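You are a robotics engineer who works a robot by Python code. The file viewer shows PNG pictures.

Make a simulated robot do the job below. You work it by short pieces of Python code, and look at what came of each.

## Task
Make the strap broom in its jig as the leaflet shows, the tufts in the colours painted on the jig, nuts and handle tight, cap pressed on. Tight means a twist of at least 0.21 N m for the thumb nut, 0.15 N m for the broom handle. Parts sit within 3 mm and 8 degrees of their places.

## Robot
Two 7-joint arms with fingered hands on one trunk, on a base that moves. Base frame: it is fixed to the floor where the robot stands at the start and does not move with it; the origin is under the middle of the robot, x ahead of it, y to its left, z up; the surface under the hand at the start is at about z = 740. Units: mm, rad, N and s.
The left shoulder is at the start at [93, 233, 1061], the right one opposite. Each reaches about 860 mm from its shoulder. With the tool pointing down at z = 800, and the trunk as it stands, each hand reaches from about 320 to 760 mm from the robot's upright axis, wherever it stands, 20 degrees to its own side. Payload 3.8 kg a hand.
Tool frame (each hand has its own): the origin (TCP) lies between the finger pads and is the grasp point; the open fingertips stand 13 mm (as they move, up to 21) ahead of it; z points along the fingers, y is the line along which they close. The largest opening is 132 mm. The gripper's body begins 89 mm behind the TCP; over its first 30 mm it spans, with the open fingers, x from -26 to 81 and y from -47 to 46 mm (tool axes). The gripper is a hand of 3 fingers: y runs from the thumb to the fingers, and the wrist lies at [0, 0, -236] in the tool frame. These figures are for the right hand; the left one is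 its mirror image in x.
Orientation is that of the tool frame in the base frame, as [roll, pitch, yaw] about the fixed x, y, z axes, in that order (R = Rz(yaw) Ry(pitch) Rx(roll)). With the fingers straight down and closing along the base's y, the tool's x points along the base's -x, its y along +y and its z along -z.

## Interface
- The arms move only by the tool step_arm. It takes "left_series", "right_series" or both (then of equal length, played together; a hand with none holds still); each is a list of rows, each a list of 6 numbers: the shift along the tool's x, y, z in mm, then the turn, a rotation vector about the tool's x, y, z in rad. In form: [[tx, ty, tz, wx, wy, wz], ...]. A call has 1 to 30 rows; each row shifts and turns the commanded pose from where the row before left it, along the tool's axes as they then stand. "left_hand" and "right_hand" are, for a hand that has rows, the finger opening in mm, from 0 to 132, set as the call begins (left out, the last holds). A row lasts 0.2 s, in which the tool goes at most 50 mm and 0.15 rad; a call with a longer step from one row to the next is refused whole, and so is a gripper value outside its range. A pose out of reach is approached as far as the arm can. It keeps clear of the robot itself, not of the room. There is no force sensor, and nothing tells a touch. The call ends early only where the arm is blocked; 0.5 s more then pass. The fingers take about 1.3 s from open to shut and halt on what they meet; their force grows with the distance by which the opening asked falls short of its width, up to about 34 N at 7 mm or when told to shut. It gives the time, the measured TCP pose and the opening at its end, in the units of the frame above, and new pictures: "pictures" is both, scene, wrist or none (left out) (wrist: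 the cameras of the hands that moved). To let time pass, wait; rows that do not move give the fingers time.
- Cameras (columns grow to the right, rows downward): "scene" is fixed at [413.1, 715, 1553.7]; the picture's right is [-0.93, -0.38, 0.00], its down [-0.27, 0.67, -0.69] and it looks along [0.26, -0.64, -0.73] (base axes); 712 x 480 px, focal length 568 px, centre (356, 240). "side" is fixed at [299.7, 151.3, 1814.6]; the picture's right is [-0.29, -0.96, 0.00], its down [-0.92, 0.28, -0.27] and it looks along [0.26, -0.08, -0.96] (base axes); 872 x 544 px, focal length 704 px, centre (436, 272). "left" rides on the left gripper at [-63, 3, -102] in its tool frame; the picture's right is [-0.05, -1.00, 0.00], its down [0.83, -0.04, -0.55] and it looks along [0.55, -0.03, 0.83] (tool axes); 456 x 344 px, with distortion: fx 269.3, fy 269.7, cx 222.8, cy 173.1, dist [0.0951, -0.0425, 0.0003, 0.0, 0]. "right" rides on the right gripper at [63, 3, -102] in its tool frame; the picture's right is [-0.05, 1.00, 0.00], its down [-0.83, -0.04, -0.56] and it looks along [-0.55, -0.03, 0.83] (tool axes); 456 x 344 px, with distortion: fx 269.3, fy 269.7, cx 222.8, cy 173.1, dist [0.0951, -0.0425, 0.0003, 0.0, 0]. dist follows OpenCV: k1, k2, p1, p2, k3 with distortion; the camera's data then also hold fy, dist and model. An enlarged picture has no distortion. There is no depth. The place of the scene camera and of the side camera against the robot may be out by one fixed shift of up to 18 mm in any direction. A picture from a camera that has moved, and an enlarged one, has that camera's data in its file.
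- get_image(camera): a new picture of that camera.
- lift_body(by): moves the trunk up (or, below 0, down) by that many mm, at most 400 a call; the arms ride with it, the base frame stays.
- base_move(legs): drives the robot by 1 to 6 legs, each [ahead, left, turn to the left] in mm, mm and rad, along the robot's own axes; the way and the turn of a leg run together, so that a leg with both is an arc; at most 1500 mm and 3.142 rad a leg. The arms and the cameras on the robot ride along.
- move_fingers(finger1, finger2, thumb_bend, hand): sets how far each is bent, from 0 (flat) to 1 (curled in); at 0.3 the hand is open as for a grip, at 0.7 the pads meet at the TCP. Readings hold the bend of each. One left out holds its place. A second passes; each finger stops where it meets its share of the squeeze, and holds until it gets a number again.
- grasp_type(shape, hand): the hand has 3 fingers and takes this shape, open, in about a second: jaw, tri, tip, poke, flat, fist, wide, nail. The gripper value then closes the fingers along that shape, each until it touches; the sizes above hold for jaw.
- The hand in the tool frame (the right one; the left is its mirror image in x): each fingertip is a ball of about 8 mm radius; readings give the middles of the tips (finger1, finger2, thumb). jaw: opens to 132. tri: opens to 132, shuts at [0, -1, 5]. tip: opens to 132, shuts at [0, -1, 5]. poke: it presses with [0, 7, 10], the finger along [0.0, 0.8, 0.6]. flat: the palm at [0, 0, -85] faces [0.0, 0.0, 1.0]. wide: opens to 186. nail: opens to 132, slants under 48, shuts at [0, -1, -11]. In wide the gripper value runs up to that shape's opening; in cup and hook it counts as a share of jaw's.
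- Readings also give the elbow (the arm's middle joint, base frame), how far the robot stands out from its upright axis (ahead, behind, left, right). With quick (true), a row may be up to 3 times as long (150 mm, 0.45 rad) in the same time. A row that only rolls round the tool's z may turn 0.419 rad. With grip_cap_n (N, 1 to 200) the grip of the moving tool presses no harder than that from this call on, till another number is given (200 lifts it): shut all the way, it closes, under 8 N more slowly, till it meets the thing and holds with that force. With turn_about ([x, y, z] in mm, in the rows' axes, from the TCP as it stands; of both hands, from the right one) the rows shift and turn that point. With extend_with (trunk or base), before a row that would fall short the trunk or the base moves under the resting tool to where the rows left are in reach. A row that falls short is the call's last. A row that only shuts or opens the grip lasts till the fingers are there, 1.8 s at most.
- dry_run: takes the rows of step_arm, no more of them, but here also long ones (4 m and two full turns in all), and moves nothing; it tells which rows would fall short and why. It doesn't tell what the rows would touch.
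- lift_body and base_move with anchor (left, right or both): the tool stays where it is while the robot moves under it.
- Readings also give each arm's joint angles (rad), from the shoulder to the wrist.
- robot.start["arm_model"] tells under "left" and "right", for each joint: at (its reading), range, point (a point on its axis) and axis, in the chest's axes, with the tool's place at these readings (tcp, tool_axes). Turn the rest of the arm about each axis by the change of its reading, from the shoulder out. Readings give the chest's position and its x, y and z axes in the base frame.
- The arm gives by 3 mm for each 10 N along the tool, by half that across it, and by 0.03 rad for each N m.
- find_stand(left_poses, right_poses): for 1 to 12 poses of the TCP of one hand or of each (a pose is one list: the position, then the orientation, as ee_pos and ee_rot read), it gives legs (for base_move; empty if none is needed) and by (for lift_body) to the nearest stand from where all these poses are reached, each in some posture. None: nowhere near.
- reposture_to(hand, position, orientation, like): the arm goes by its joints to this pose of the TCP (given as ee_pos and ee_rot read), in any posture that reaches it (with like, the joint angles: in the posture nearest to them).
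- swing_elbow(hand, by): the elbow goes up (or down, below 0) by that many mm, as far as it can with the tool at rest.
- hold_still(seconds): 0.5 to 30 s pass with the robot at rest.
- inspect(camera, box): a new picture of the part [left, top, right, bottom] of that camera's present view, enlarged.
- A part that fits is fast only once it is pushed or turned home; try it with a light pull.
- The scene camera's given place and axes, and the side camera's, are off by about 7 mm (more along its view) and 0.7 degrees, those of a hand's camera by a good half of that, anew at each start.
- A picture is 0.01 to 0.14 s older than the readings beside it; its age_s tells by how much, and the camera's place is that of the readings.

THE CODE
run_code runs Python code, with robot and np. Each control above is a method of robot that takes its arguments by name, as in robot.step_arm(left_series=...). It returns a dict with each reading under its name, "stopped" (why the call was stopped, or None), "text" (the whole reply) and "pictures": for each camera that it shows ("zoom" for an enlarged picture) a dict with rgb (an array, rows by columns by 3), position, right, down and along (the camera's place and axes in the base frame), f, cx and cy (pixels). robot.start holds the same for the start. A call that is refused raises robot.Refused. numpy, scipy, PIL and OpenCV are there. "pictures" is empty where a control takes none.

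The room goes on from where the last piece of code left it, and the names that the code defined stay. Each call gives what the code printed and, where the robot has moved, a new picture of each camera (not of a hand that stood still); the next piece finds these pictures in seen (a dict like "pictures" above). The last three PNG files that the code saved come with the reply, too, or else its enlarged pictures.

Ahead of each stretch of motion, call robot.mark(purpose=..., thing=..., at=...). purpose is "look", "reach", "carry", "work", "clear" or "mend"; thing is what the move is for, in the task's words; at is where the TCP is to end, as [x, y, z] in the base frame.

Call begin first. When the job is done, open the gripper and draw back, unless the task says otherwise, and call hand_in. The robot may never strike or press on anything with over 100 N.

Request:
begin()

```text
The code runs in /workdir/runs/start0.
t: 0.0
left_ee_pos: [330.2, 171.0, 1097.6]
left_ee_rot: [-3.139, 0.002, -3.14]
left_opening: 131.7
left_shape: jaw
left_bend: [0.3, 0.3, 0.3]
left_fingertips: [[-12.0, 74.7, 5.3], [11.2, 73.5, 5.6], [0.1, -75.6, 3.8]]
left_joint angles: [2.328, 1.276, -0.819, 2.072, -0.82, 2.011, 0.019]
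left_elbow: [315.5, 433.1, 1187.5]
right_ee_pos: [353.6, -112.9, 1010.3]
right_ee_rot: [-3.141, -0.001, 3.14]
right_opening: 132.0
right_shape: jaw
right_bend: [0.3, 0.3, 0.3]
right_fingertips: [[11.6, 73.9, 4.9], [-12.1, 74.1, 5.3], [0.1, -75.2, 3.6]]
right_joint angles: [2.155, 1.096, -0.878, 2.166, 2.084, -1.869, 0.115]
right_elbow: [361.6, -393.0, 1149.5]
trunk travel left (down, up): [-350.0, 132.0]
robot x, y, heading: [2.2, -3.9, -0.0]
stands out: [435.0, 280.0, 505.0, 466.0]
chest position: [46.8, 0.4, 1049.0]
chest axes: [[0.874, 0.0, -0.4859], [0.0, 1.0, 0.0], [0.4859, 0.0, 0.874]]
at 0 s; pictures: scene, right, left, side
```

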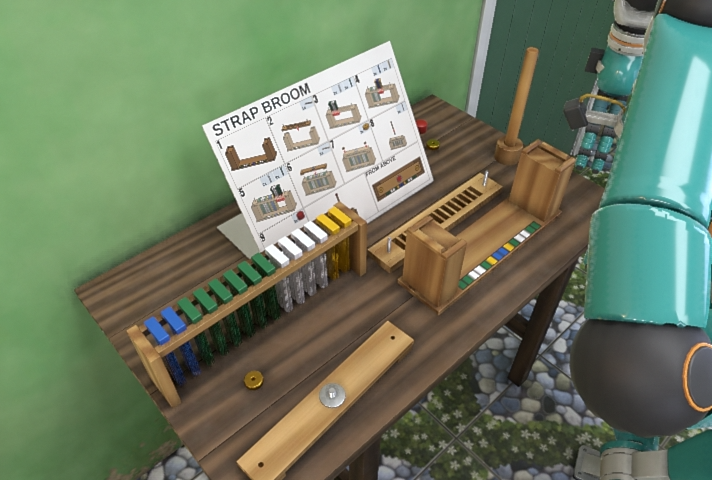

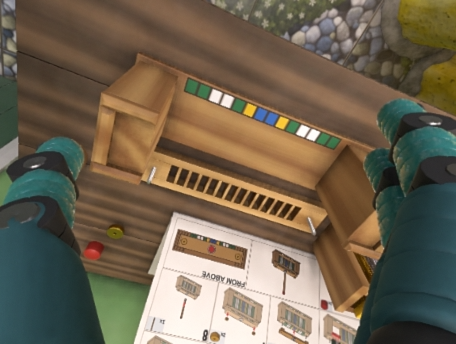

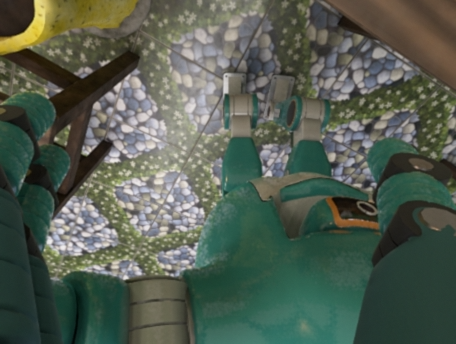

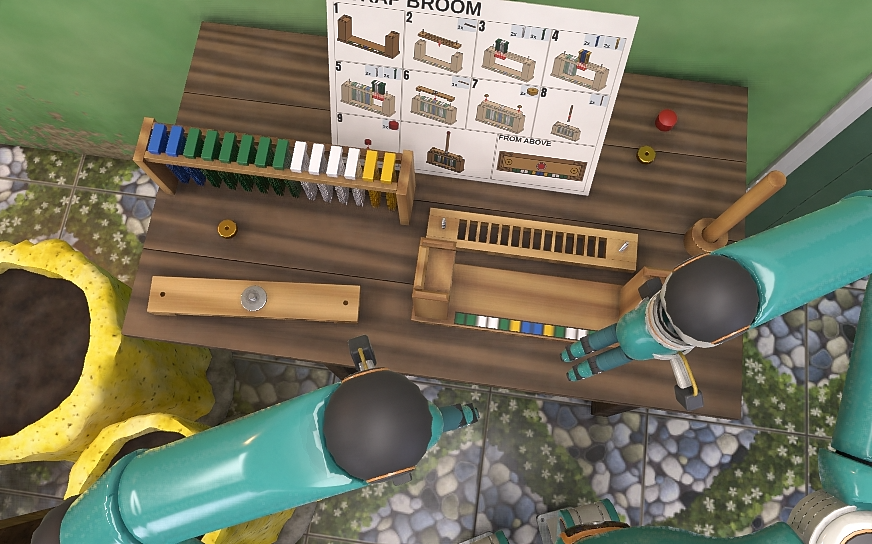

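```python
import numpy as np, cv2
from PIL import Image
print(robot.start.keys())
print(robot.start['arm_model'])
for k,v in robot.start['pictures'].items():
    print(k,{a:b for a,b in v.items() if a!='rgb'})
r=robot.inspect(camera='side',box=[325,0,485,110])
r=robot.inspect(camera='side',box=[470,0,645,110])
r=robot.inspect(camera='side',box=[325,90,615,200])
```

```text
dict_keys(['stopped', 'text', 't', 'left_ee_pos', 'left_ee_rot', 'left_opening', 'left_shape', 'left_bend', 'left_fingertips', 'left_joint angles', 'left_elbow', 'right_ee_pos', 'right_ee_rot', 'right_opening', 'right_shape', 'right_bend', 'right_fingertips', 'right_joint angles', 'right_elbow', 'trunk travel left (down, up)', 'robot x, y, heading', 'stands out', 'chest position', 'chest axes', 'pictures', 'arm_model'])
{'left': {'at': [2.3274, 1.27618, -0.81821, 2.07188, -0.81978, 2.00992, 0.01955], 'range': [[-1.15192, 2.96706], [-0.40143, 2.56563], [-2.56563, 2.56563], [0.03491, 2.51327], [-2.86234, 2.86234], [-2.00713, 2.00713], [-3.00197, 3.00197]], 'point': [[20.0, 173.9, 0.0], [34.8, 232.7, 32.9], [74.2, 298.3, 92.1], [165.3, 431.7, 252.4], [154.3, 353.8, 313.7], [109.5, 170.7, 387.4], [136.2, 170.7, 339.3]], 'axis': [[0.0, -0.9553, -0.2955], [-0.6865, -0.2149, 0.6947], [-0.4073, -0.6778, -0.6122], [0.9128, -0.3238, -0.2489], [0.2216, 0.9046, -0.3642], [0.8737, -0.0182, 0.4862], [-0.4863, 0.0009, 0.8738]], 'slides': [False, False, False, False, False, False, False], 'tcp': [224.4, 170.5, 180.9], 'tool_axes': [[-0.8738, -0.0013, -0.4863], [-0.0006, 1.0, -0.0014], [0.4863, -0.0009, -0.8738]]}, 'right': {'at': [2.15548, 1.09589, -0.87842, 2.1656, 2.08357, -1.8696, 0.11606], 'range': [[-1.15192, 2.96706], [-0.40143, 2.56563], [-2.56563, 2.56563], [0.03491, 2.51327], [-2.86234, 2.86234], [-2.00713,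 2.00713], [-3.00197, 3.00197]], 'point': [[20.0, -173.9, 0.0], [37.0, -233.6, 30.2], [93.4, -288.5, 86.3], [228.3, -394.3, 236.1], [221.6, -305.2, 280.4], [173.2, -113.1, 321.8], [200.0, -113.1, 273.8]], 'axis': [[0.0, -0.9553, 0.2955], [0.5519, -0.2464, -0.7967], [0.5834, -0.5685, 0.58], [-0.8052, -0.3114, 0.5048], [-0.2388, 0.9493, 0.2046], [0.8681, 0.1142, 0.4831], [0.4863, 0.0006, -0.8738]], 'slides': [False, False, False, False, False, False, False], 'tcp': [288.2, -113.0, 115.3], 'tool_axes': [[-0.8738, 0.0016, -0.4863], [0.0011, 1.0, 0.0013], [0.4863, 0.0006, -0.8738]]}}
scene {'position': array([ 413.1,  715. , 1553.7]), 'right': array([-0.9266, -0.3761,  0.    ]), 'down': array([-0.2733,  0.6734, -0.6869]), 'along': array([ 0.2583, -0.6365, -0.7268]), 'f': 568.1, 'cx': 356.0, 'cy': 240.0, 'age_s': 0.028}
right {'position': array([ 293.1, -109.5, 1112.2]), 'right': array([0.0536, 0.9986, 0.0016]), 'down': array([ 0.8296, -0.0454,  0.5565]), 'along': array([ 0.5558, -0.0284, -0.8309]), 'f': 269.3, 'cx': 222.8, 'cy': 173.1, 'fy': 269.7, 'dist': array([ 0.0951, -0.0425,  0.0003,  0.    ,  0.    ]), 'model': 'radial', 'age_s': 0.031}
left {'position': array([ 393.6,  174.2, 1198.6]), 'right': array([ 5.400e-02, -9.986e-01,  3.000e-04]), 'down': array([-0.8305, -0.0448,  0.5552]), 'along': array([-0.5544, -0.0302, -0.8317]), 'f': 269.3, 'cx': 222.8, 'cy': 173.1, 'fy': 269.7, 'dist': array([ 0.0951, -0.0425,  0.0003,  0.    ,  0.    ]), 'model': 'radial', 'age_s': 0.045}
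side {'position': array([ 299.7,  151.3, 1814.6]), 'right': array([-0.2948, -0.9556,  0.    ]), 'down': array([-0.9203,  0.2839, -0.2691]), 'along': array([ 0.2571, -0.0793, -0.9631]), 'f': 703.5, 'cx': 436.0, 'cy': 272.0, 'age_s': 0.033}
at 0 s; pictures: 002_zoom.png, 003_zoom.png, 004_zoom.png
```

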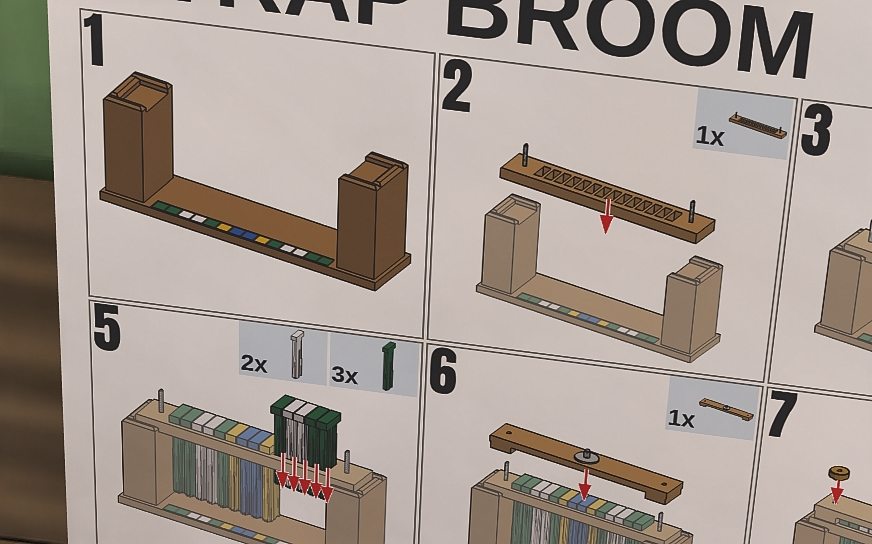

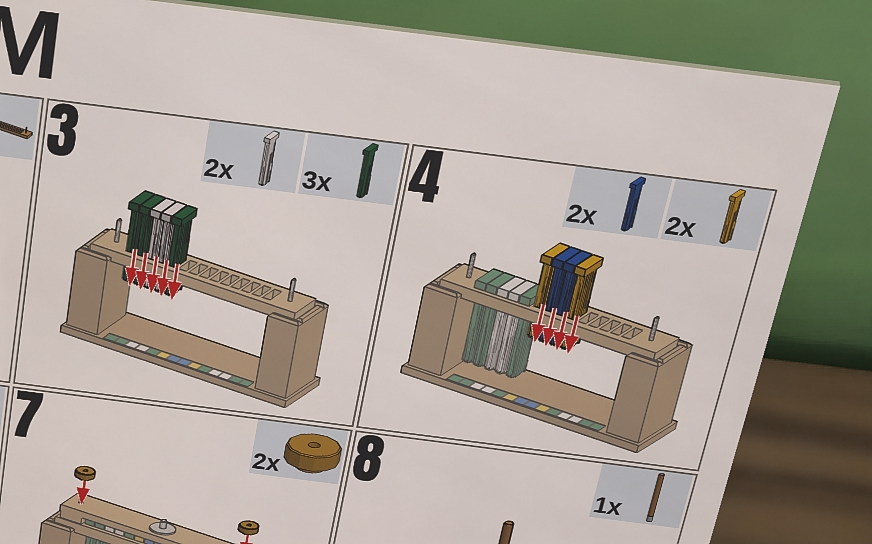

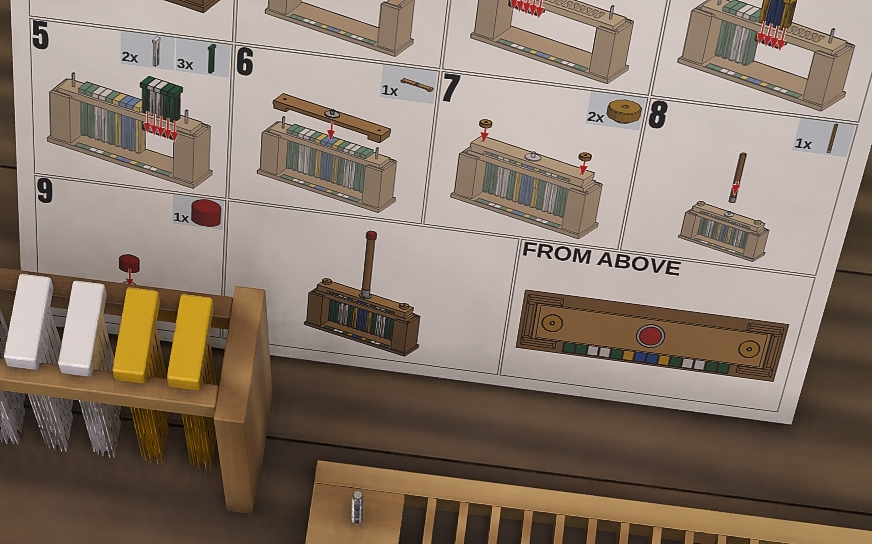

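```python
Z={}
def zoom(cam,box,name=None):
    r=robot.inspect(camera=cam,box=box)
    p=r['pictures']['zoom']
    if name: Z[name]=p
    return p
p=zoom('side',[400,195,660,357],'s_jig')
print({a:b for a,b in p.items() if a!='rgb'},p['rgb'].shape)
zoom('side',[125,100,425,287],'s_rack')
zoom('side',[620,95,800,275],'s_handle')
```

```text
{'position': array([ 299.7,  151.3, 1814.6]), 'right': array([-0.2948, -0.9556,  0.    ]), 'down': array([-0.9203,  0.2839, -0.2691]), 'along': array([ 0.2571, -0.0793, -0.9631]), 'f': 2359.6, 'cx': 120.7, 'cy': 258.6, 'age_s': 0.033} (544, 872, 3)
at 0 s; pictures: 005_zoom.png, 006_zoom.png, 007_zoom.png
```

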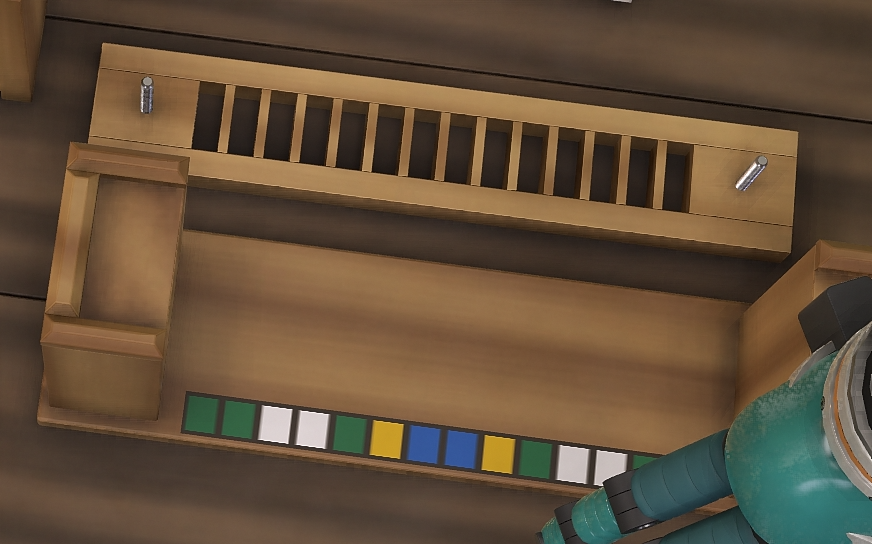

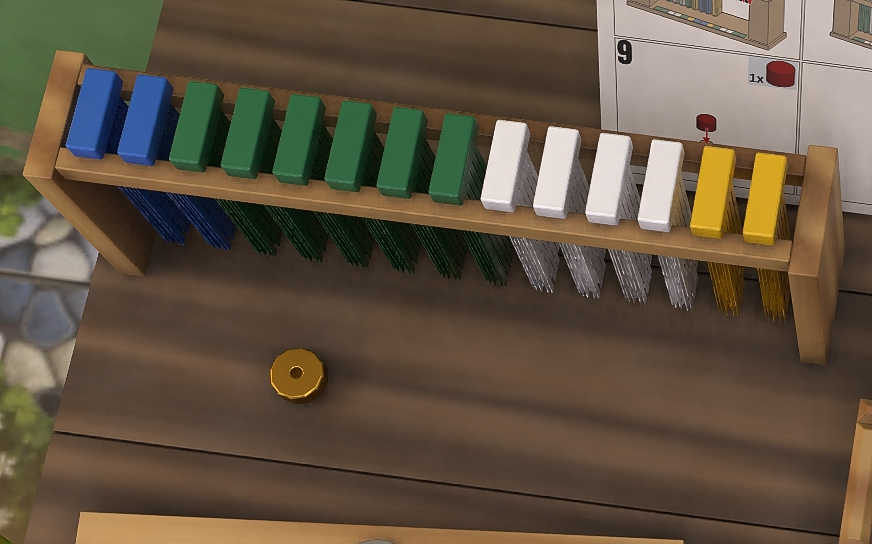

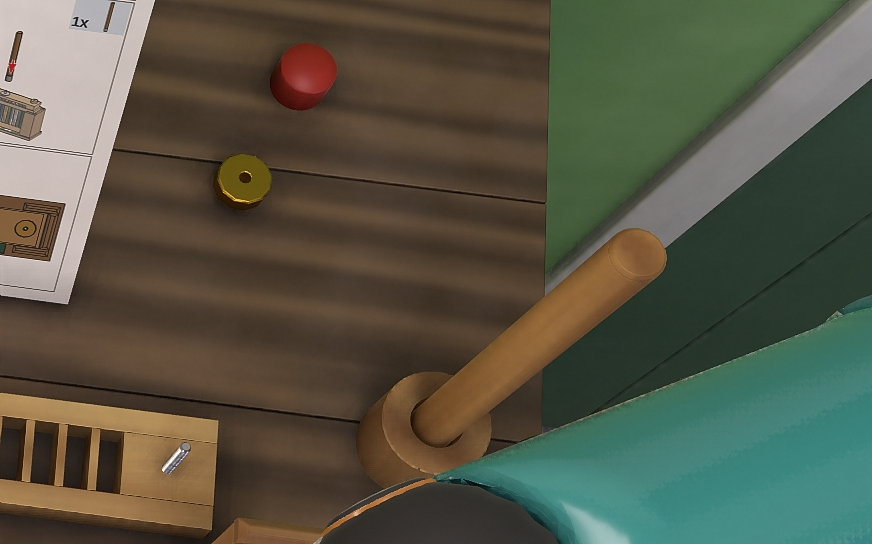

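```python
zoom('scene',[360,130,590,320],'c_jig')
zoom('scene',[115,190,385,410],'c_rack')
zoom('scene',[400,35,590,185],'c_handle')
```

```text
at 0 s; pictures: 008_zoom.png, 009_zoom.png, 010_zoom.png
```

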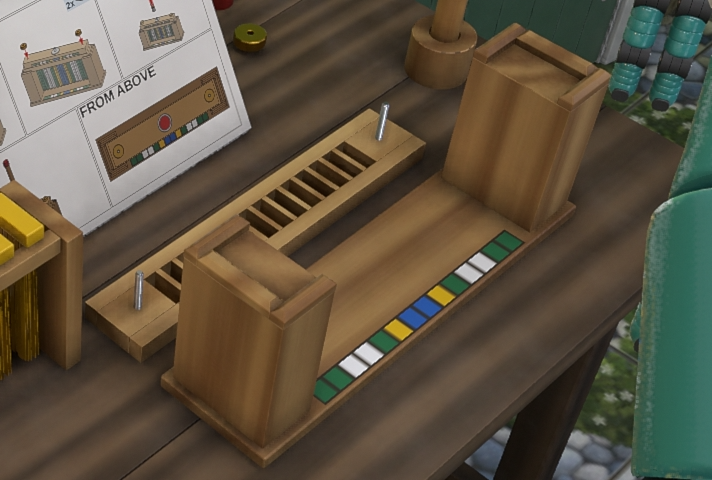

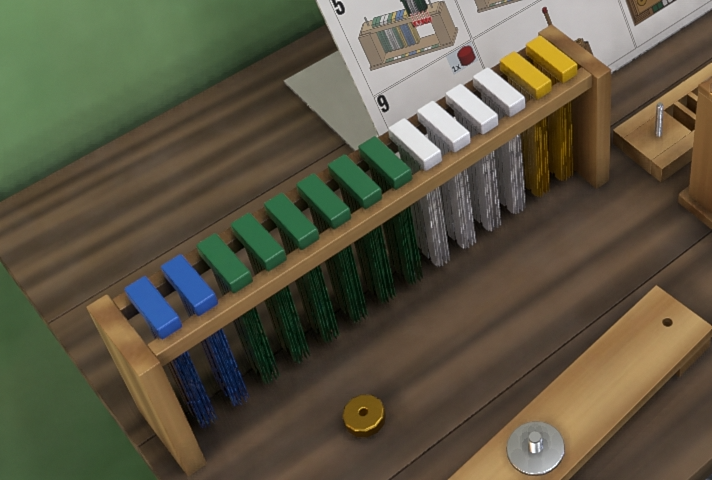

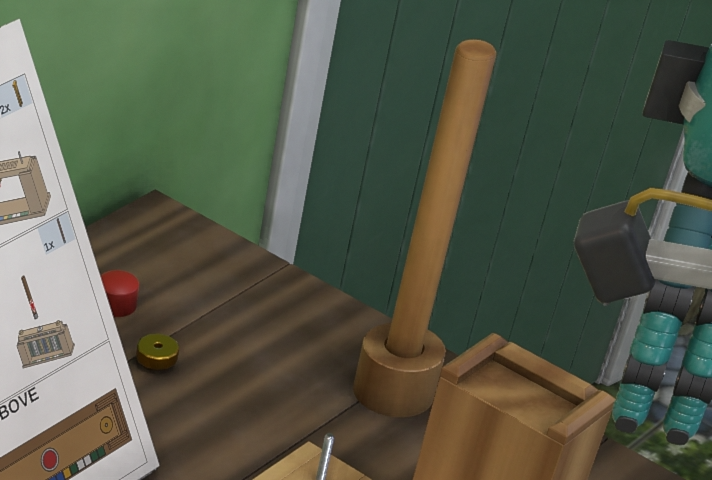

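```python
zoom('side',[135,250,375,350],'s_strap')
zoom('scene',[225,310,425,480],'c_strap')
zoom('side',[400,65,545,135])
```

```text
at 0 s; pictures: 011_zoom.png, 012_zoom.png, 013_zoom.png
```

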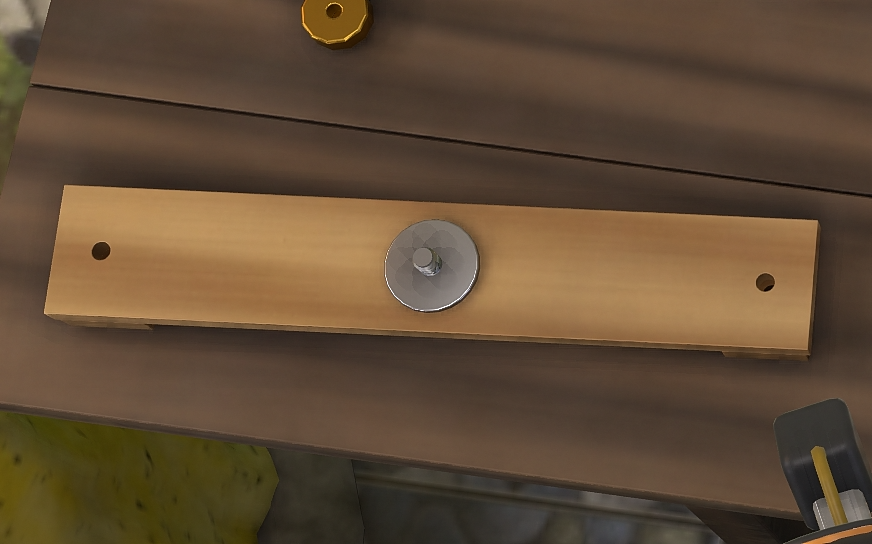

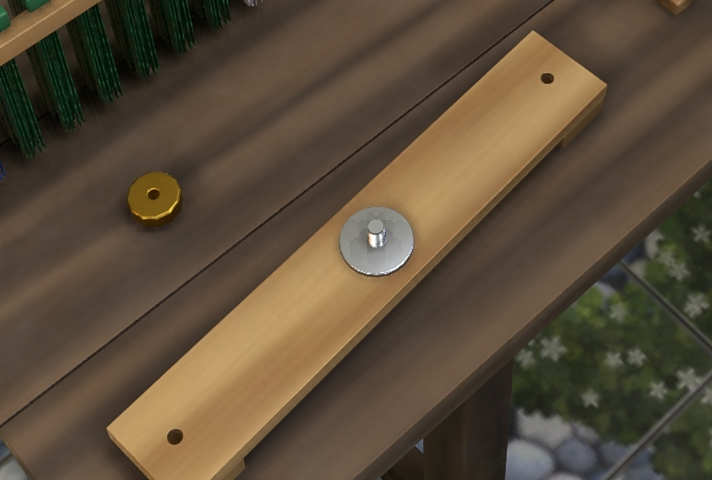

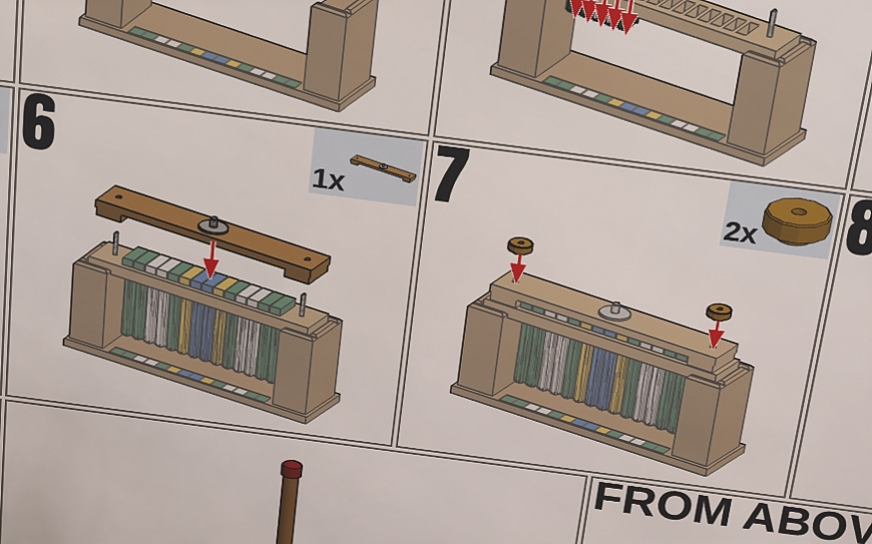

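```python
zoom('side',[410,100,600,195])
zoom('scene',[340,60,440,160])
zoom('right',[70,40,390,280],'r0')
```

```text
at 0 s; pictures: 014_zoom.png, 015_zoom.png, 016_zoom.png
```

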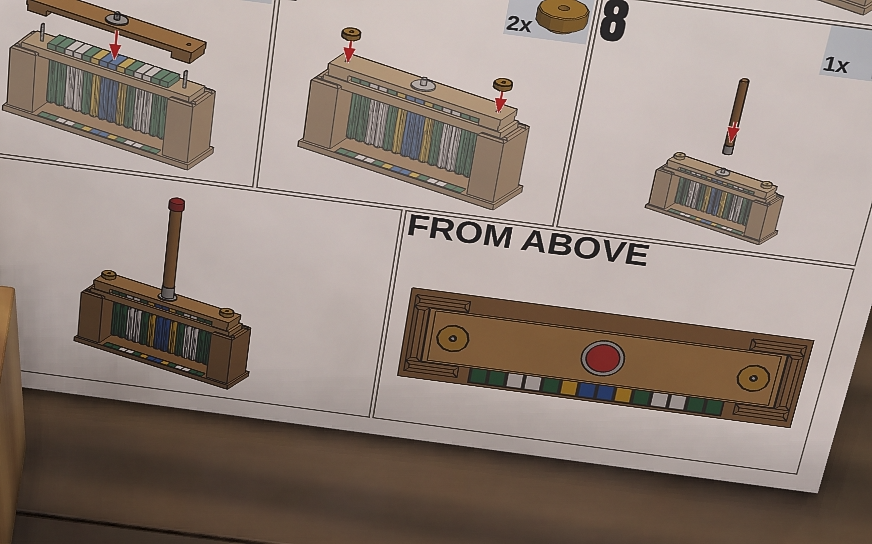

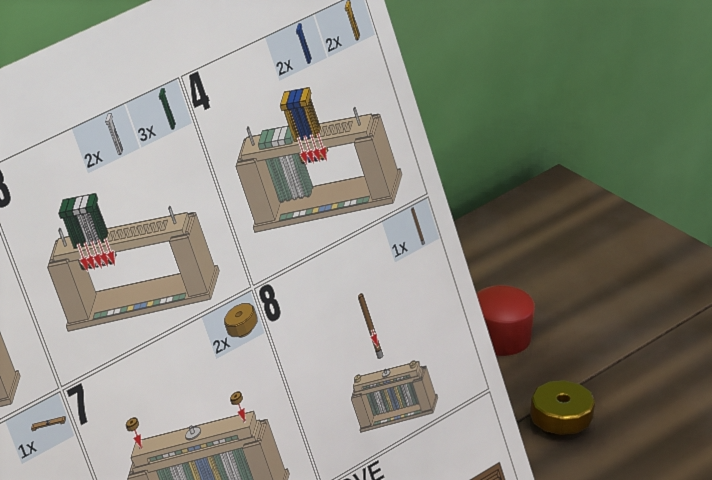

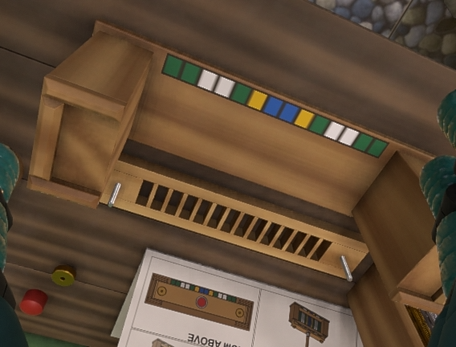

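```python
from scipy.spatial.transform import Rotation as Rot
from scipy.optimize import least_squares
np.set_printoptions(precision=2,suppress=True,linewidth=160)
def camR(p):
    R=np.array([p['right'],p['down'],p['along']],float).T
    U,S,Vt=np.linalg.svd(R); return U@Vt
def ray(p,u,v):
    fy=p.get('fy',p['f'])
    if p.get('dist') is not None and np.any(p['dist']):
        K=np.array([[p['f'],0,p['cx']],[0,fy,p['cy']],[0,0,1]])
        x,y=cv2.undistortPoints(np.array([[[u,v]]],float),K,np.array(p['dist'],float))[0,0]
    else:
        x,y=(u-p['cx'])/p['f'],(v-p['cy'])/fy
    d=camR(p)@np.array([x,y,1.]); return np.array(p['position'],float),d/np.linalg.norm(d)
def proj(p,P):
    P=np.atleast_2d(np.array(P,float))
    q=(P-p['position'])@camR(p)
    x,y=q[:,0]/q[:,2],q[:,1]/q[:,2]
    if p.get('dist') is not None and np.any(p['dist']):
        k1,k2,p1,p2,k3=p['dist']; r2=x*x+y*y; s=1+k1*r2+k2*r2**2+k3*r2**3
        x,y=x*s+2*p1*x*y+p2*(r2+2*x*x), y*s+p1*(r2+2*y*y)+2*p2*x*y
    return np.stack([p['f']*x+p['cx'],p.get('fy',p['f'])*y+p['cy']],1)
def onz(p,u,v,z):
    o,d=ray(p,u,v); return o+d*(z-o[2])/d[2]
def tri(*obs):
    A=np.zeros((3,3));b=np.zeros(3);rs=[]
    for p,u,v in obs:
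        o,d=ray(p,u,v);M=np.eye(3)-np.outer(d,d);A+=M;b+=M@o;rs.append((o,M))
    X=np.linalg.solve(A,b)
    return X,np.array([np.linalg.norm(M@(X-o)) for o,M in rs])
for n,o in {
 'studL_top':[(Z['s_jig'],147,81),(Z['c_jig'],139,273),(Z['r0'],349,279)],
 'studR_top':[(Z['s_jig'],762,160),(Z['c_jig'],386,106),(Z['r0'],112,206)],
 'barFL':[(Z['s_jig'],103,43),(Z['c_jig'],85,302)],
 'barFR':[(Z['s_jig'],798,132),(Z['c_jig'],373,110)],
 'barNR':[(Z['s_jig'],791,254),(Z['c_jig'],426,143)],
 'nutR':[(Z['s_handle'],245,177),(Z['c_handle'],158,346)],
 'handle':[(Z['s_handle'],637,254),(Z['c_handle'],476,49)],
 'cap':[(Z['s_handle'],309,68),(Z['c_handle'],119,279)],
 'nutL':[(Z['s_rack'],296,372),(Z['c_rack'],363,411)],
 'holeL':[(Z['s_strap'],101,251),(Z['c_strap'],175,437)],
 'holeR':[(Z['s_strap'],765,282),(Z['c_strap'],547,78)],
 'sstud':[(Z['s_strap'],423,257),(Z['c_strap'],376,226)],
 'blue0':[(Z['s_rack'],95,111),(Z['c_rack'],152,303)],
 'yel13':[(Z['s_rack'],765,195),(Z['c_rack'],551,55)],
 'sq0':[(Z['s_jig'],201,414),(Z['c_jig'],326,390),(Z['r0'],376,147)],
 'sq7':[(Z['s_jig'],460,449),(Z['c_jig'],427,306),(Z['r0'],273,106)],
}.items():
    print(n,*tri(*o[:2]), *(tri(*o) if len(o)>2 else []))
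```

```text
studL_top [633.58  33.81 810.72] [9.61 9.61] [637.18  25.88 795.33] [12.44  9.52  4.32]
studR_top [ 514.45 -215.9   811.53] [12.1 12.1] [ 514.5  -222.28  803.14] [13.91 10.95  3.37]
barFL [670.51  43.46 774.25] [9.29 9.29]
barFR [ 528.52 -248.64  778.4 ] [13.29 13.29]
barNR [ 476.99 -225.18  776.29] [11.59 11.59]
nutR [ 653.37 -313.46  776.99] [11.62 11.62]
handle [ 490.33 -341.66 1020.27] [11.21 11.21]
cap [ 698.73 -364.53  788.3 ] [11.1 11.1]
nutL [737.05 357.89 767.55] [7.35 7.35]
holeL [659.4  473.59 772.68] [7.21 7.21]
holeR [561.5  211.69 777.39] [9.06 9.06]
sstud [610.12 341.92 792.33] [8.08 8.08]
blue0 [848.35 397.64 892.53] [5.46 5.46]
yel13 [702.09  95.37 898.07] [8.43 8.43]
sq0 [486.84  53.96 770.04] [11.38 11.38] [488.44  45.89 754.62] [13.51 11.66  4.29]
sq7 [437.75 -52.32 769.23] [11.09 11.09] [438.06 -60.61 756.71] [13.04 10.91  4.09]
at 0 s; pictures: none, as the robot has not moved
```

```python
import time, os
t0=time.time()
p=zoom('side',[400,200,545,290.5]); print(time.time()-t0,{a:b for a,b in p.items() if a in('f','cx','cy')},p['rgb'].shape)
p=zoom('side',[400,200,509,268]); print(time.time()-t0,{a:b for a,b in p.items() if a in('f','cx','cy')},p['rgb'].shape)
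p=zoom('right',[150,70,264,156]); print(time.time()-t0,{a:b for a,b in p.items() if a!='rgb'},p['rgb'].shape)
print(os.listdir('.'))
```

```text
0.7704613208770752 {'f': 4229.0, 'cx': 216.6, 'cy': 432.8} (544, 872, 3)
1.41353178024292 {'f': 5628.3, 'cx': 288.0, 'cy': 576.0} (544, 872, 3)
1.7944769859313965 {'position': array([ 293.1, -109.5, 1112.2]), 'right': array([0.05, 1.  , 0.  ]), 'down': array([ 0.83, -0.05,  0.56]), 'along': array([ 0.56, -0.03, -0.83]), 'f': 1083.3, 'cx': 290.7, 'cy': 411.9, 'age_s': 0.031} (347, 456, 3)
['now.json', '.link', '.new', '.mark', '.shown', 'printed.txt', 'pics']
at 0 s; pictures: 017_zoom.png, 018_zoom.png, 019_zoom.png
```

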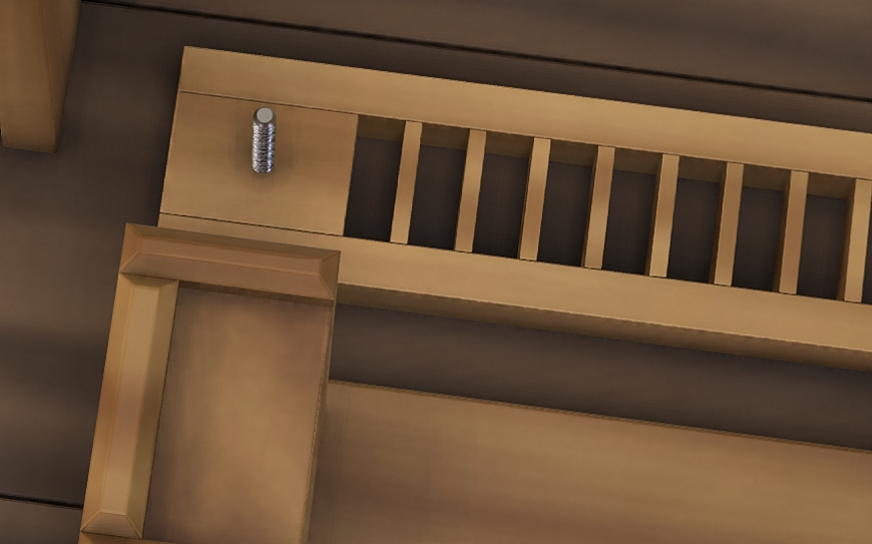

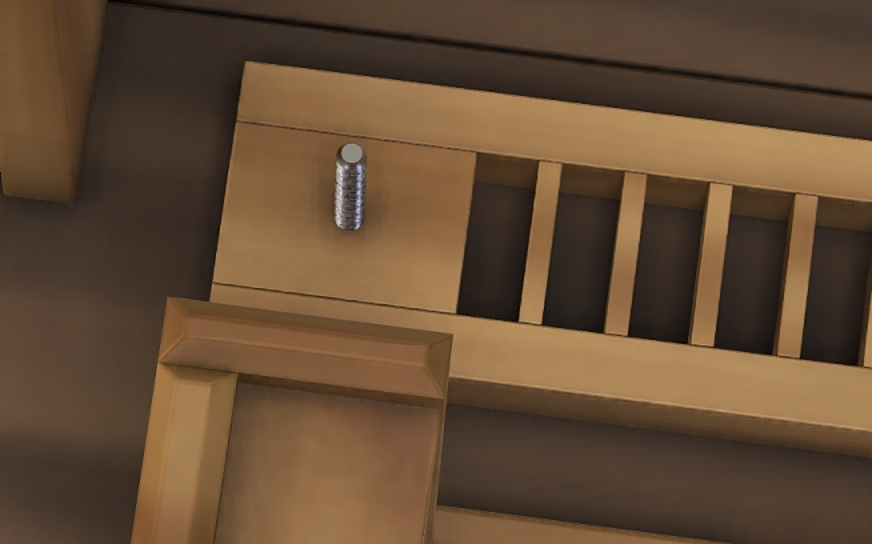

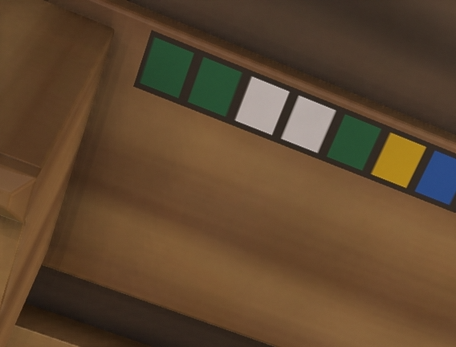

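```python
SIZE={'side':(872,544),'scene':(712,480),'left':(456,344),'right':(456,344)}
F0={'side':(703.5,436,272),'scene':(568.1,356,240),'left':(269.3,222.8,173.1),'right':(269.3,222.8,173.1)}
def mosaic(cam,box,S=4):
    W,H=SIZE[cam]; f0,cx0,cy0=F0[cam]
    tw,th=W/S,H/S
    l,t,r,b=box
    nx=max(1,int(np.ceil((r-l-4)/(tw-6)))); ny=max(1,int(np.ceil((b-t-4)/(th-6))))
    xs=np.linspace(l,r-tw,nx) if nx>1 else [np.clip((l+r-tw)/2,0,W-tw)]
    ys=np.linspace(t,b-th,ny) if ny>1 else [np.clip((t+b-th)/2,0,H-th)]
    tiles=[]
    for y in ys:
        for x in xs:
            tiles.append(robot.inspect(camera=cam,box=[int(round(x)),int(round(y)),int(round(x))+int(tw),int(round(y))+int(th)])['pictures']['zoom'])
    f=f0*S
    x0=min(-q['cx']/q['f'] for q in tiles); x1=max((q['rgb'].shape[1]-q['cx'])/q['f'] for q in tiles)
    y0=min(-q['cy']/q['f'] for q in tiles); y1=max((q['rgb'].shape[0]-q['cy'])/q['f'] for q in tiles)
    cx,cy=-x0*f,-y0*f; w,h=int((x1-x0)*f),int((y1-y0)*f)
    acc=np.zeros((h,w,3),np.float32);wt=np.zeros((h,w),np.float32)
    for q in tiles:
        s=f/q['f']; hh,ww=q['rgb'].shape[:2]
        M=np.array([[s,0,cx-0.5+s*(0.5-q['cx'])],[0,s,cy-0.5+s*(0.5-q['cy'])]])
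        m=np.minimum(np.minimum.outer(np.minimum(np.arange(hh),np.arange(hh)[::-1]),np.minimum(np.arange(ww),np.arange(ww)[::-1])),20).astype(np.float32)+0.01
        mm=cv2.warpAffine(m,M,(w,h))
        acc+=cv2.warpAffine(q['rgb'].astype(np.float32),M,(w,h),flags=cv2.INTER_CUBIC,borderMode=cv2.BORDER_REPLICATE)*mm[...,None]; wt+=mm
    img=np.clip(acc/np.maximum(wt,1e-6)[...,None],0,255).astype(np.uint8)
    out={k:np.array(tiles[0][k],float) for k in('position','right','down','along')}
    out.update(rgb=img,f=f,cx=cx,cy=cy,cam=cam)
    return out
t0=time.time()
M={}
M['side0']=mosaic('side',[110,0,800,440],5)
M['scene0']=mosaic('scene',[70,30,640,480],5)
M['right0']=mosaic('right',[40,20,400,344],4)
print(time.time()-t0,[m['rgb'].shape for m in M.values()])
Image.fromarray(M['right0']['rgb']).save('a.png')
```

```text
72.57977104187012 [(2196, 3449, 3), (2250, 2852, 3), (1269, 1404, 3)]
at 0 s; pictures: a.png
```

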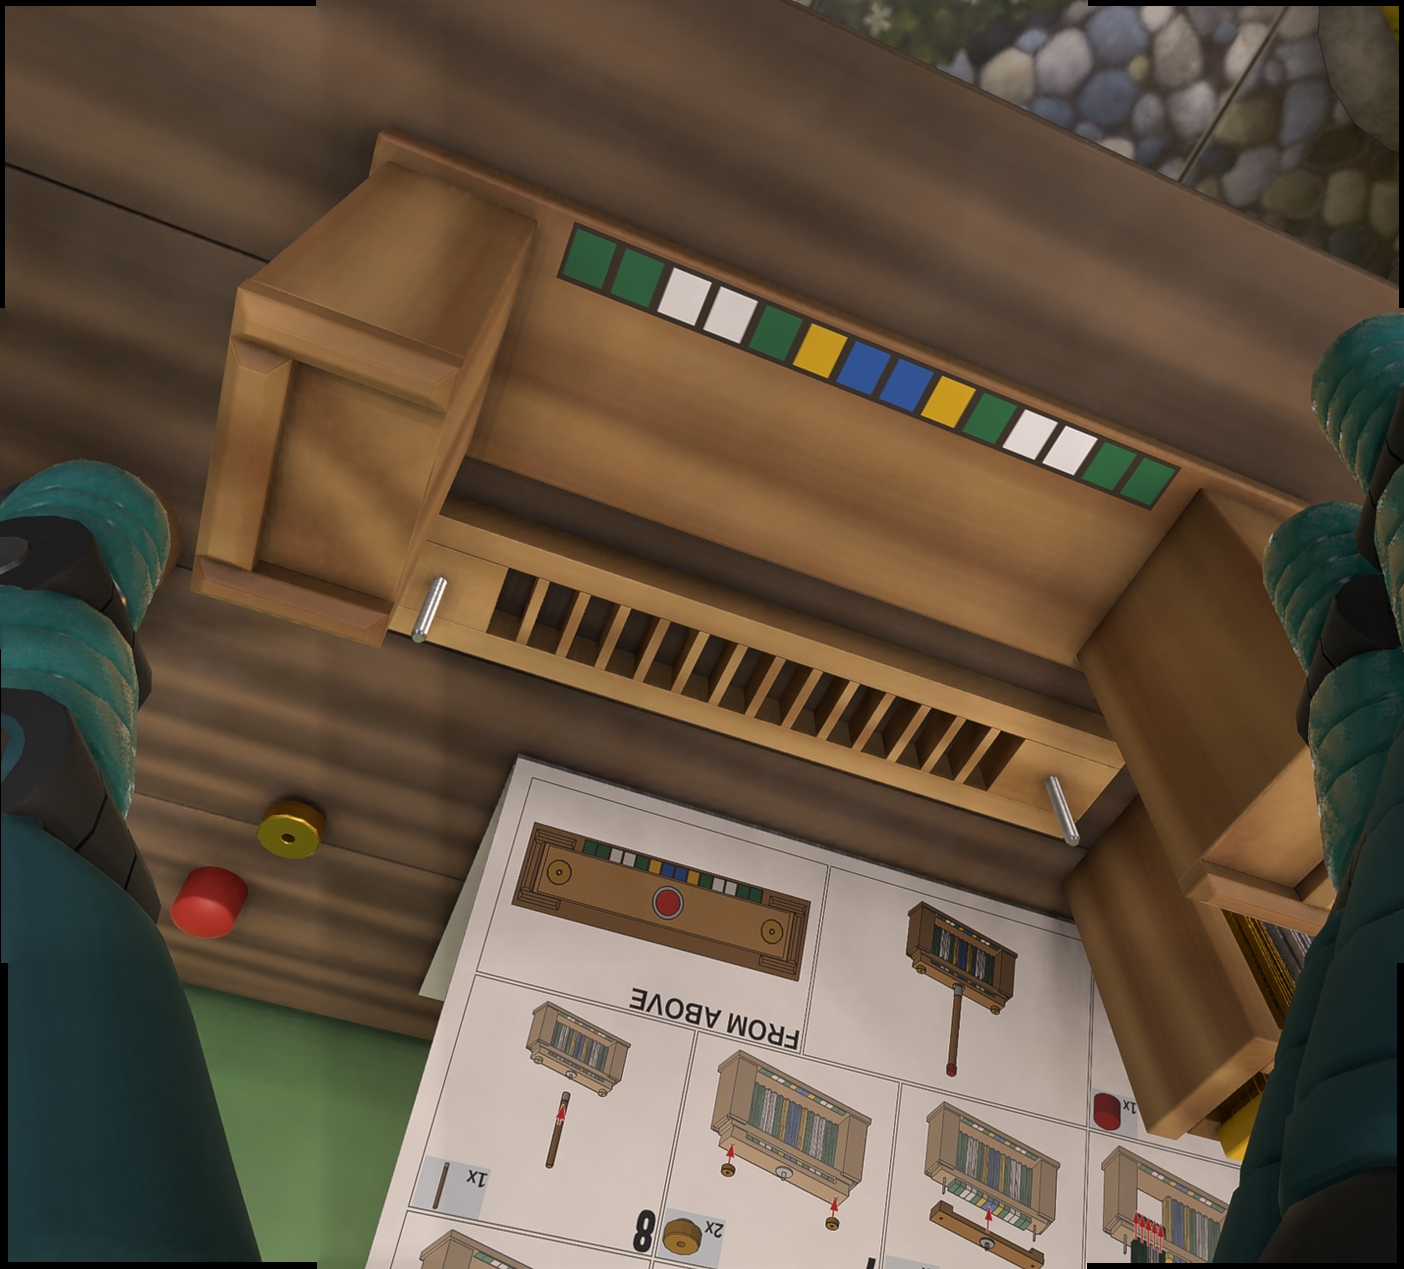

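```python
def corr(p,x):
    # corrected camera: x = (dpos[3], rotvec[3] in base)
    R=Rot.from_rotvec(x[3:6]).as_matrix()@camR(p)
    q=dict(p); q['position']=np.array(p['position'],float)+x[:3]; q['right'],q['down'],q['along']=R.T
    return q
for k in Z: Z[k]['cam']={'s':'side','c':'scene','r':'right'}[k[0]]
R0=M['right0']
OBS={
 'studL_top':[(Z['s_jig'],147,81),(Z['c_jig'],139,273),(R0,1073,841)],
 'studR_top':[(Z['s_jig'],762,160),(Z['c_jig'],386,106),(R0,419,637)],
 'barFL':[(Z['s_jig'],103,43),(Z['c_jig'],85,302)],
 'barFR':[(Z['s_jig'],798,132),(Z['c_jig'],373,110)],
 'barNR':[(Z['s_jig'],791,254),(Z['c_jig'],426,143)],
 'nutR':[(Z['s_handle'],245,177),(Z['c_handle'],158,346),(R0,288,838)],
 'handle':[(Z['s_handle'],637,254),(Z['c_handle'],476,49)],
 'cap':[(Z['s_handle'],309,68),(Z['c_handle'],119,279)],
 'nutL':[(Z['s_rack'],296,372),(Z['c_rack'],363,411)],
 'holeL':[(Z['s_strap'],101,251),(Z['c_strap'],175,437)],
 'holeR':[(Z['s_strap'],765,282),(Z['c_strap'],547,78)],
 'sstud':[(Z['s_strap'],423,257),(Z['c_strap'],376,226)],
 'blue0':[(Z['s_rack'],95,111),(Z['c_rack'],152,303)],
 'yel13':[(Z['s_rack'],765,195),(Z['c_rack'],551,55)],
 'sq0':[(Z['s_jig'],201,414),(Z['c_jig'],326,390),(R0,1149,482)],
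 'sq7':[(Z['s_jig'],460,449),(Z['c_jig'],427,306),(R0,863,368)],
 'sq13':[(Z['c_jig'],509,241),(R0,589,257)],
 'leafR':[(Z['s_handle'],69,303),(Z['c_jig'],251,129),(R0,518,756)],
}
names=list(OBS)
cams=['side','scene','right']
def unpack(x): return {c:x[6*i:6*i+6]*[1,1,1,1e-3,1e-3,1e-3] for i,c in enumerate(cams)}
def res(x):
    C=unpack(x); P=x[18:].reshape(-1,3); r=[]
    for n,X in zip(names,P):
        for p,u,v in OBS[n]:
            r+=list((proj(corr(p,C[p['cam']]),X)[0]-[u,v])/1.5)
    r+=list(x[0:3]/12)+list(x[3:6]/8)+list(x[6:9]/12)+list(x[9:12]/8)+list((x[0:3]-x[6:9])/9)+list(x[12:15]/2.5)+list(x[15:18]/4.5)
    d=dict(zip(names,P))
    for a,b in[('studL_top','studR_top'),('barFL','barFR'),('barFR','barNR'),('nutL','nutR'),('holeL','holeR'),('blue0','yel13'),('sq0','sq13'),('sq0','sq7')]:
        r.append((d[a][2]-d[b][2])/0.3)
    return np.array(r)
x0=np.r_[np.zeros(18),np.concatenate([tri(*OBS[n])[0] for n in names])]
s=least_squares(res,x0); print(s.cost,s.x[:18].reshape(3,6))
C=unpack(s.x)
for n,X in zip(names,s.x[18:].reshape(-1,3)): print(n,X)
```

```text
11.869662378169584 [[ -2.67  -7.64  -0.97   2.61   7.18  -3.16]
 [  7.28  -4.62 -12.69  -1.88   0.11   8.29]
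 [ -0.2    0.53   0.59  -3.81  -1.08   0.52]]
studL_top [639.18  24.74 790.22]
studR_top [ 519.47 -230.39  790.21]
barFL [676.03  34.82 753.68]
barFR [ 534.66 -265.3   753.69]
barNR [ 480.88 -240.17  753.69]
nutR [ 661.37 -331.81  750.6 ]
handle [ 496.67 -362.91  997.39]
cap [ 708.19 -384.64  760.91]
nutL [741.09 354.28 750.62]
holeL [661.14 470.67 760.37]
holeR [564.56 205.87 760.37]
sstud [612.82 337.92 777.5 ]
blue0 [853.04 394.83 877.37]
yel13 [709.17  87.3  877.39]
sq0 [490.8   44.79 749.03]
sq7 [440.28 -63.78 748.97]
sq13 [ 396.15 -156.72  749.  ]
leafR [ 624.68 -217.98  739.64]
at 0 s; pictures: none, as the robot has not moved
```

```python
def save(img,name): Image.fromarray(np.ascontiguousarray(img)).save(name)
a=zoom('side',[545,315,690,405]);b=zoom('scene',[555,110,645,180]);c=zoom('scene',[125,290,225,400])
save(a['rgb'],'a.png');save(b['rgb'],'b.png');save(c['rgb'],'c.png')
```

```text
at 0 s; pictures: a.png, b.png, c.png
```

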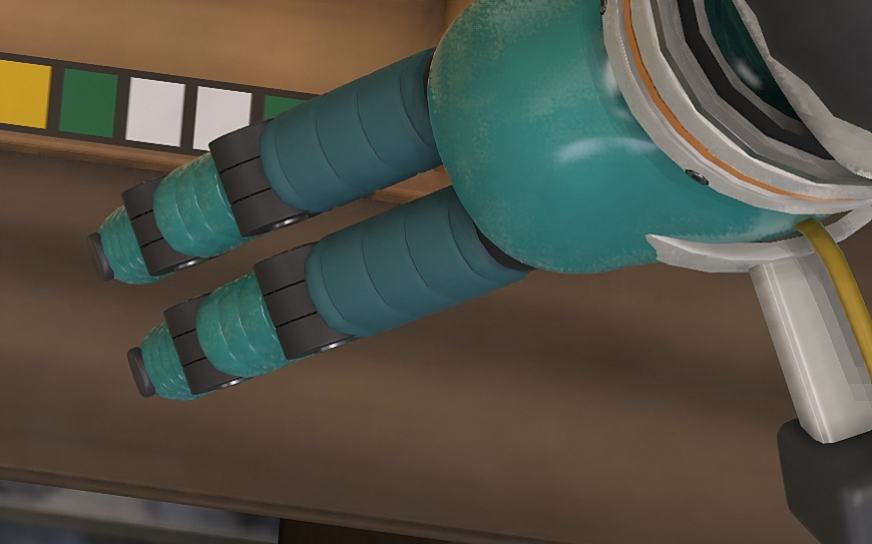

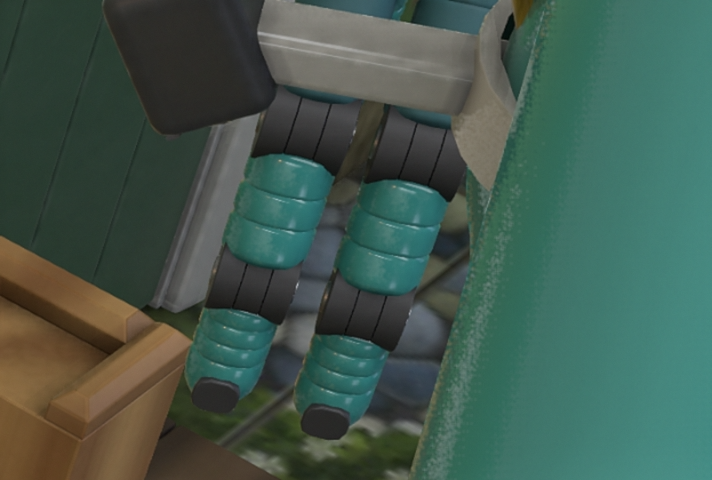

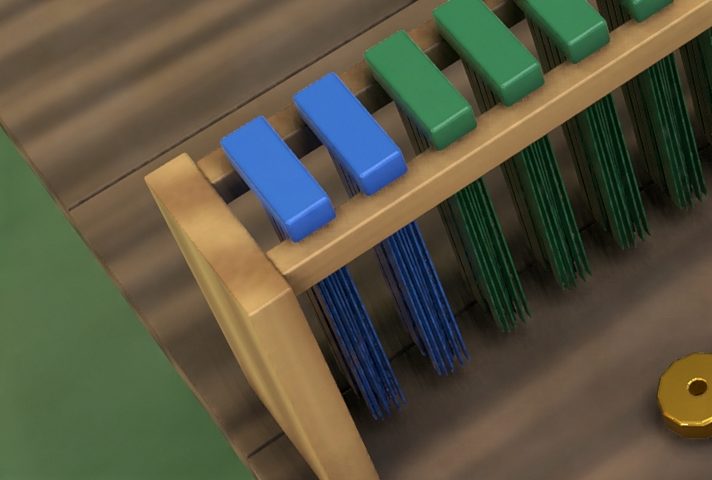

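```python
TH=np.radians(-25.16)
RT=Rot.from_euler('z',TH).as_matrix()   # table frame -> base
def T2B(P): return np.array(P,float)@RT.T
def B2T(P): return np.array(P,float)@RT
def cp(p): return corr(p,C[p['cam']])
def sample(p,P):
    sh=P.shape[:-1]; uv=proj(p,P.reshape(-1,3)).reshape(*sh,2).astype(np.float32)-0.5
    return cv2.remap(p['rgb'],uv[...,0],uv[...,1],cv2.INTER_CUBIC)
def ortho(p,X0,X1,Y0,Y1,z,s=4,grid=10):
    # image: up=+X, left=+Y (table frame)
    xs=X1-(np.arange(int((X1-X0)*s))+.5)/s; ys=Y1-(np.arange(int((Y1-Y0)*s))+.5)/s
    YY,XX=np.meshgrid(ys,xs); img=sample(p,T2B(np.stack([XX,YY,0*XX+z],-1)))
    if grid:
        for x in np.arange(np.ceil(X0/grid)*grid,X1,grid):
            r=int((X1-x)*s); cv2.line(img,(0,r),(8,r),(0,255,255),1); cv2.putText(img,str(int(x)),(10,r+4),0,.35,(0,255,255),1)
        for y in np.arange(np.ceil(Y0/grid)*grid,Y1,grid):
            c=int((Y1-y)*s); cv2.line(img,(c,0),(c,8),(0,255,255),1); cv2.putText(img,str(int(y)),(c-10,20),0,.35,(0,255,255),1)
    return img
for n,X in zip(names,s.x[18:].reshape(-1,3)): print(n,B2T(X))
save(np.vstack([ortho(cp(M[k]),560,650,345,755,877.4,3.5) for k in('side0','scene0')]),'a.png')
save(np.vstack([ortho(cp(M[k]),530,615,-30,340,753.7,3.8) for k in('side0','scene0','right0')]),'b.png')
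```

```text
studL_top [568.01 294.14 790.22]
studR_top [568.14  12.32 790.21]
barFL [597.09 318.93 753.68]
barFR [596.72 -12.82 753.69]
barNR [537.36 -12.94 753.69]
nutR [739.69 -19.15 750.6 ]
handle [ 603.84 -117.32  997.39]
cap [804.53 -47.06 760.91]
nutL [520.15 635.74 750.62]
holeL [398.31 707.1  760.37]
holeR [423.47 426.36 760.37]
sstud [411.01 566.39 777.5 ]
blue0 [604.24 720.04 877.37]
yel13 [604.77 380.52 877.39]
sq0 [425.19 249.2  749.03]
sq7 [425.63 129.45 748.97]
sq13 [425.19  26.57 749.  ]
leafR [658.09  68.29 739.64]
at 0 s; pictures: a.png, b.png
```

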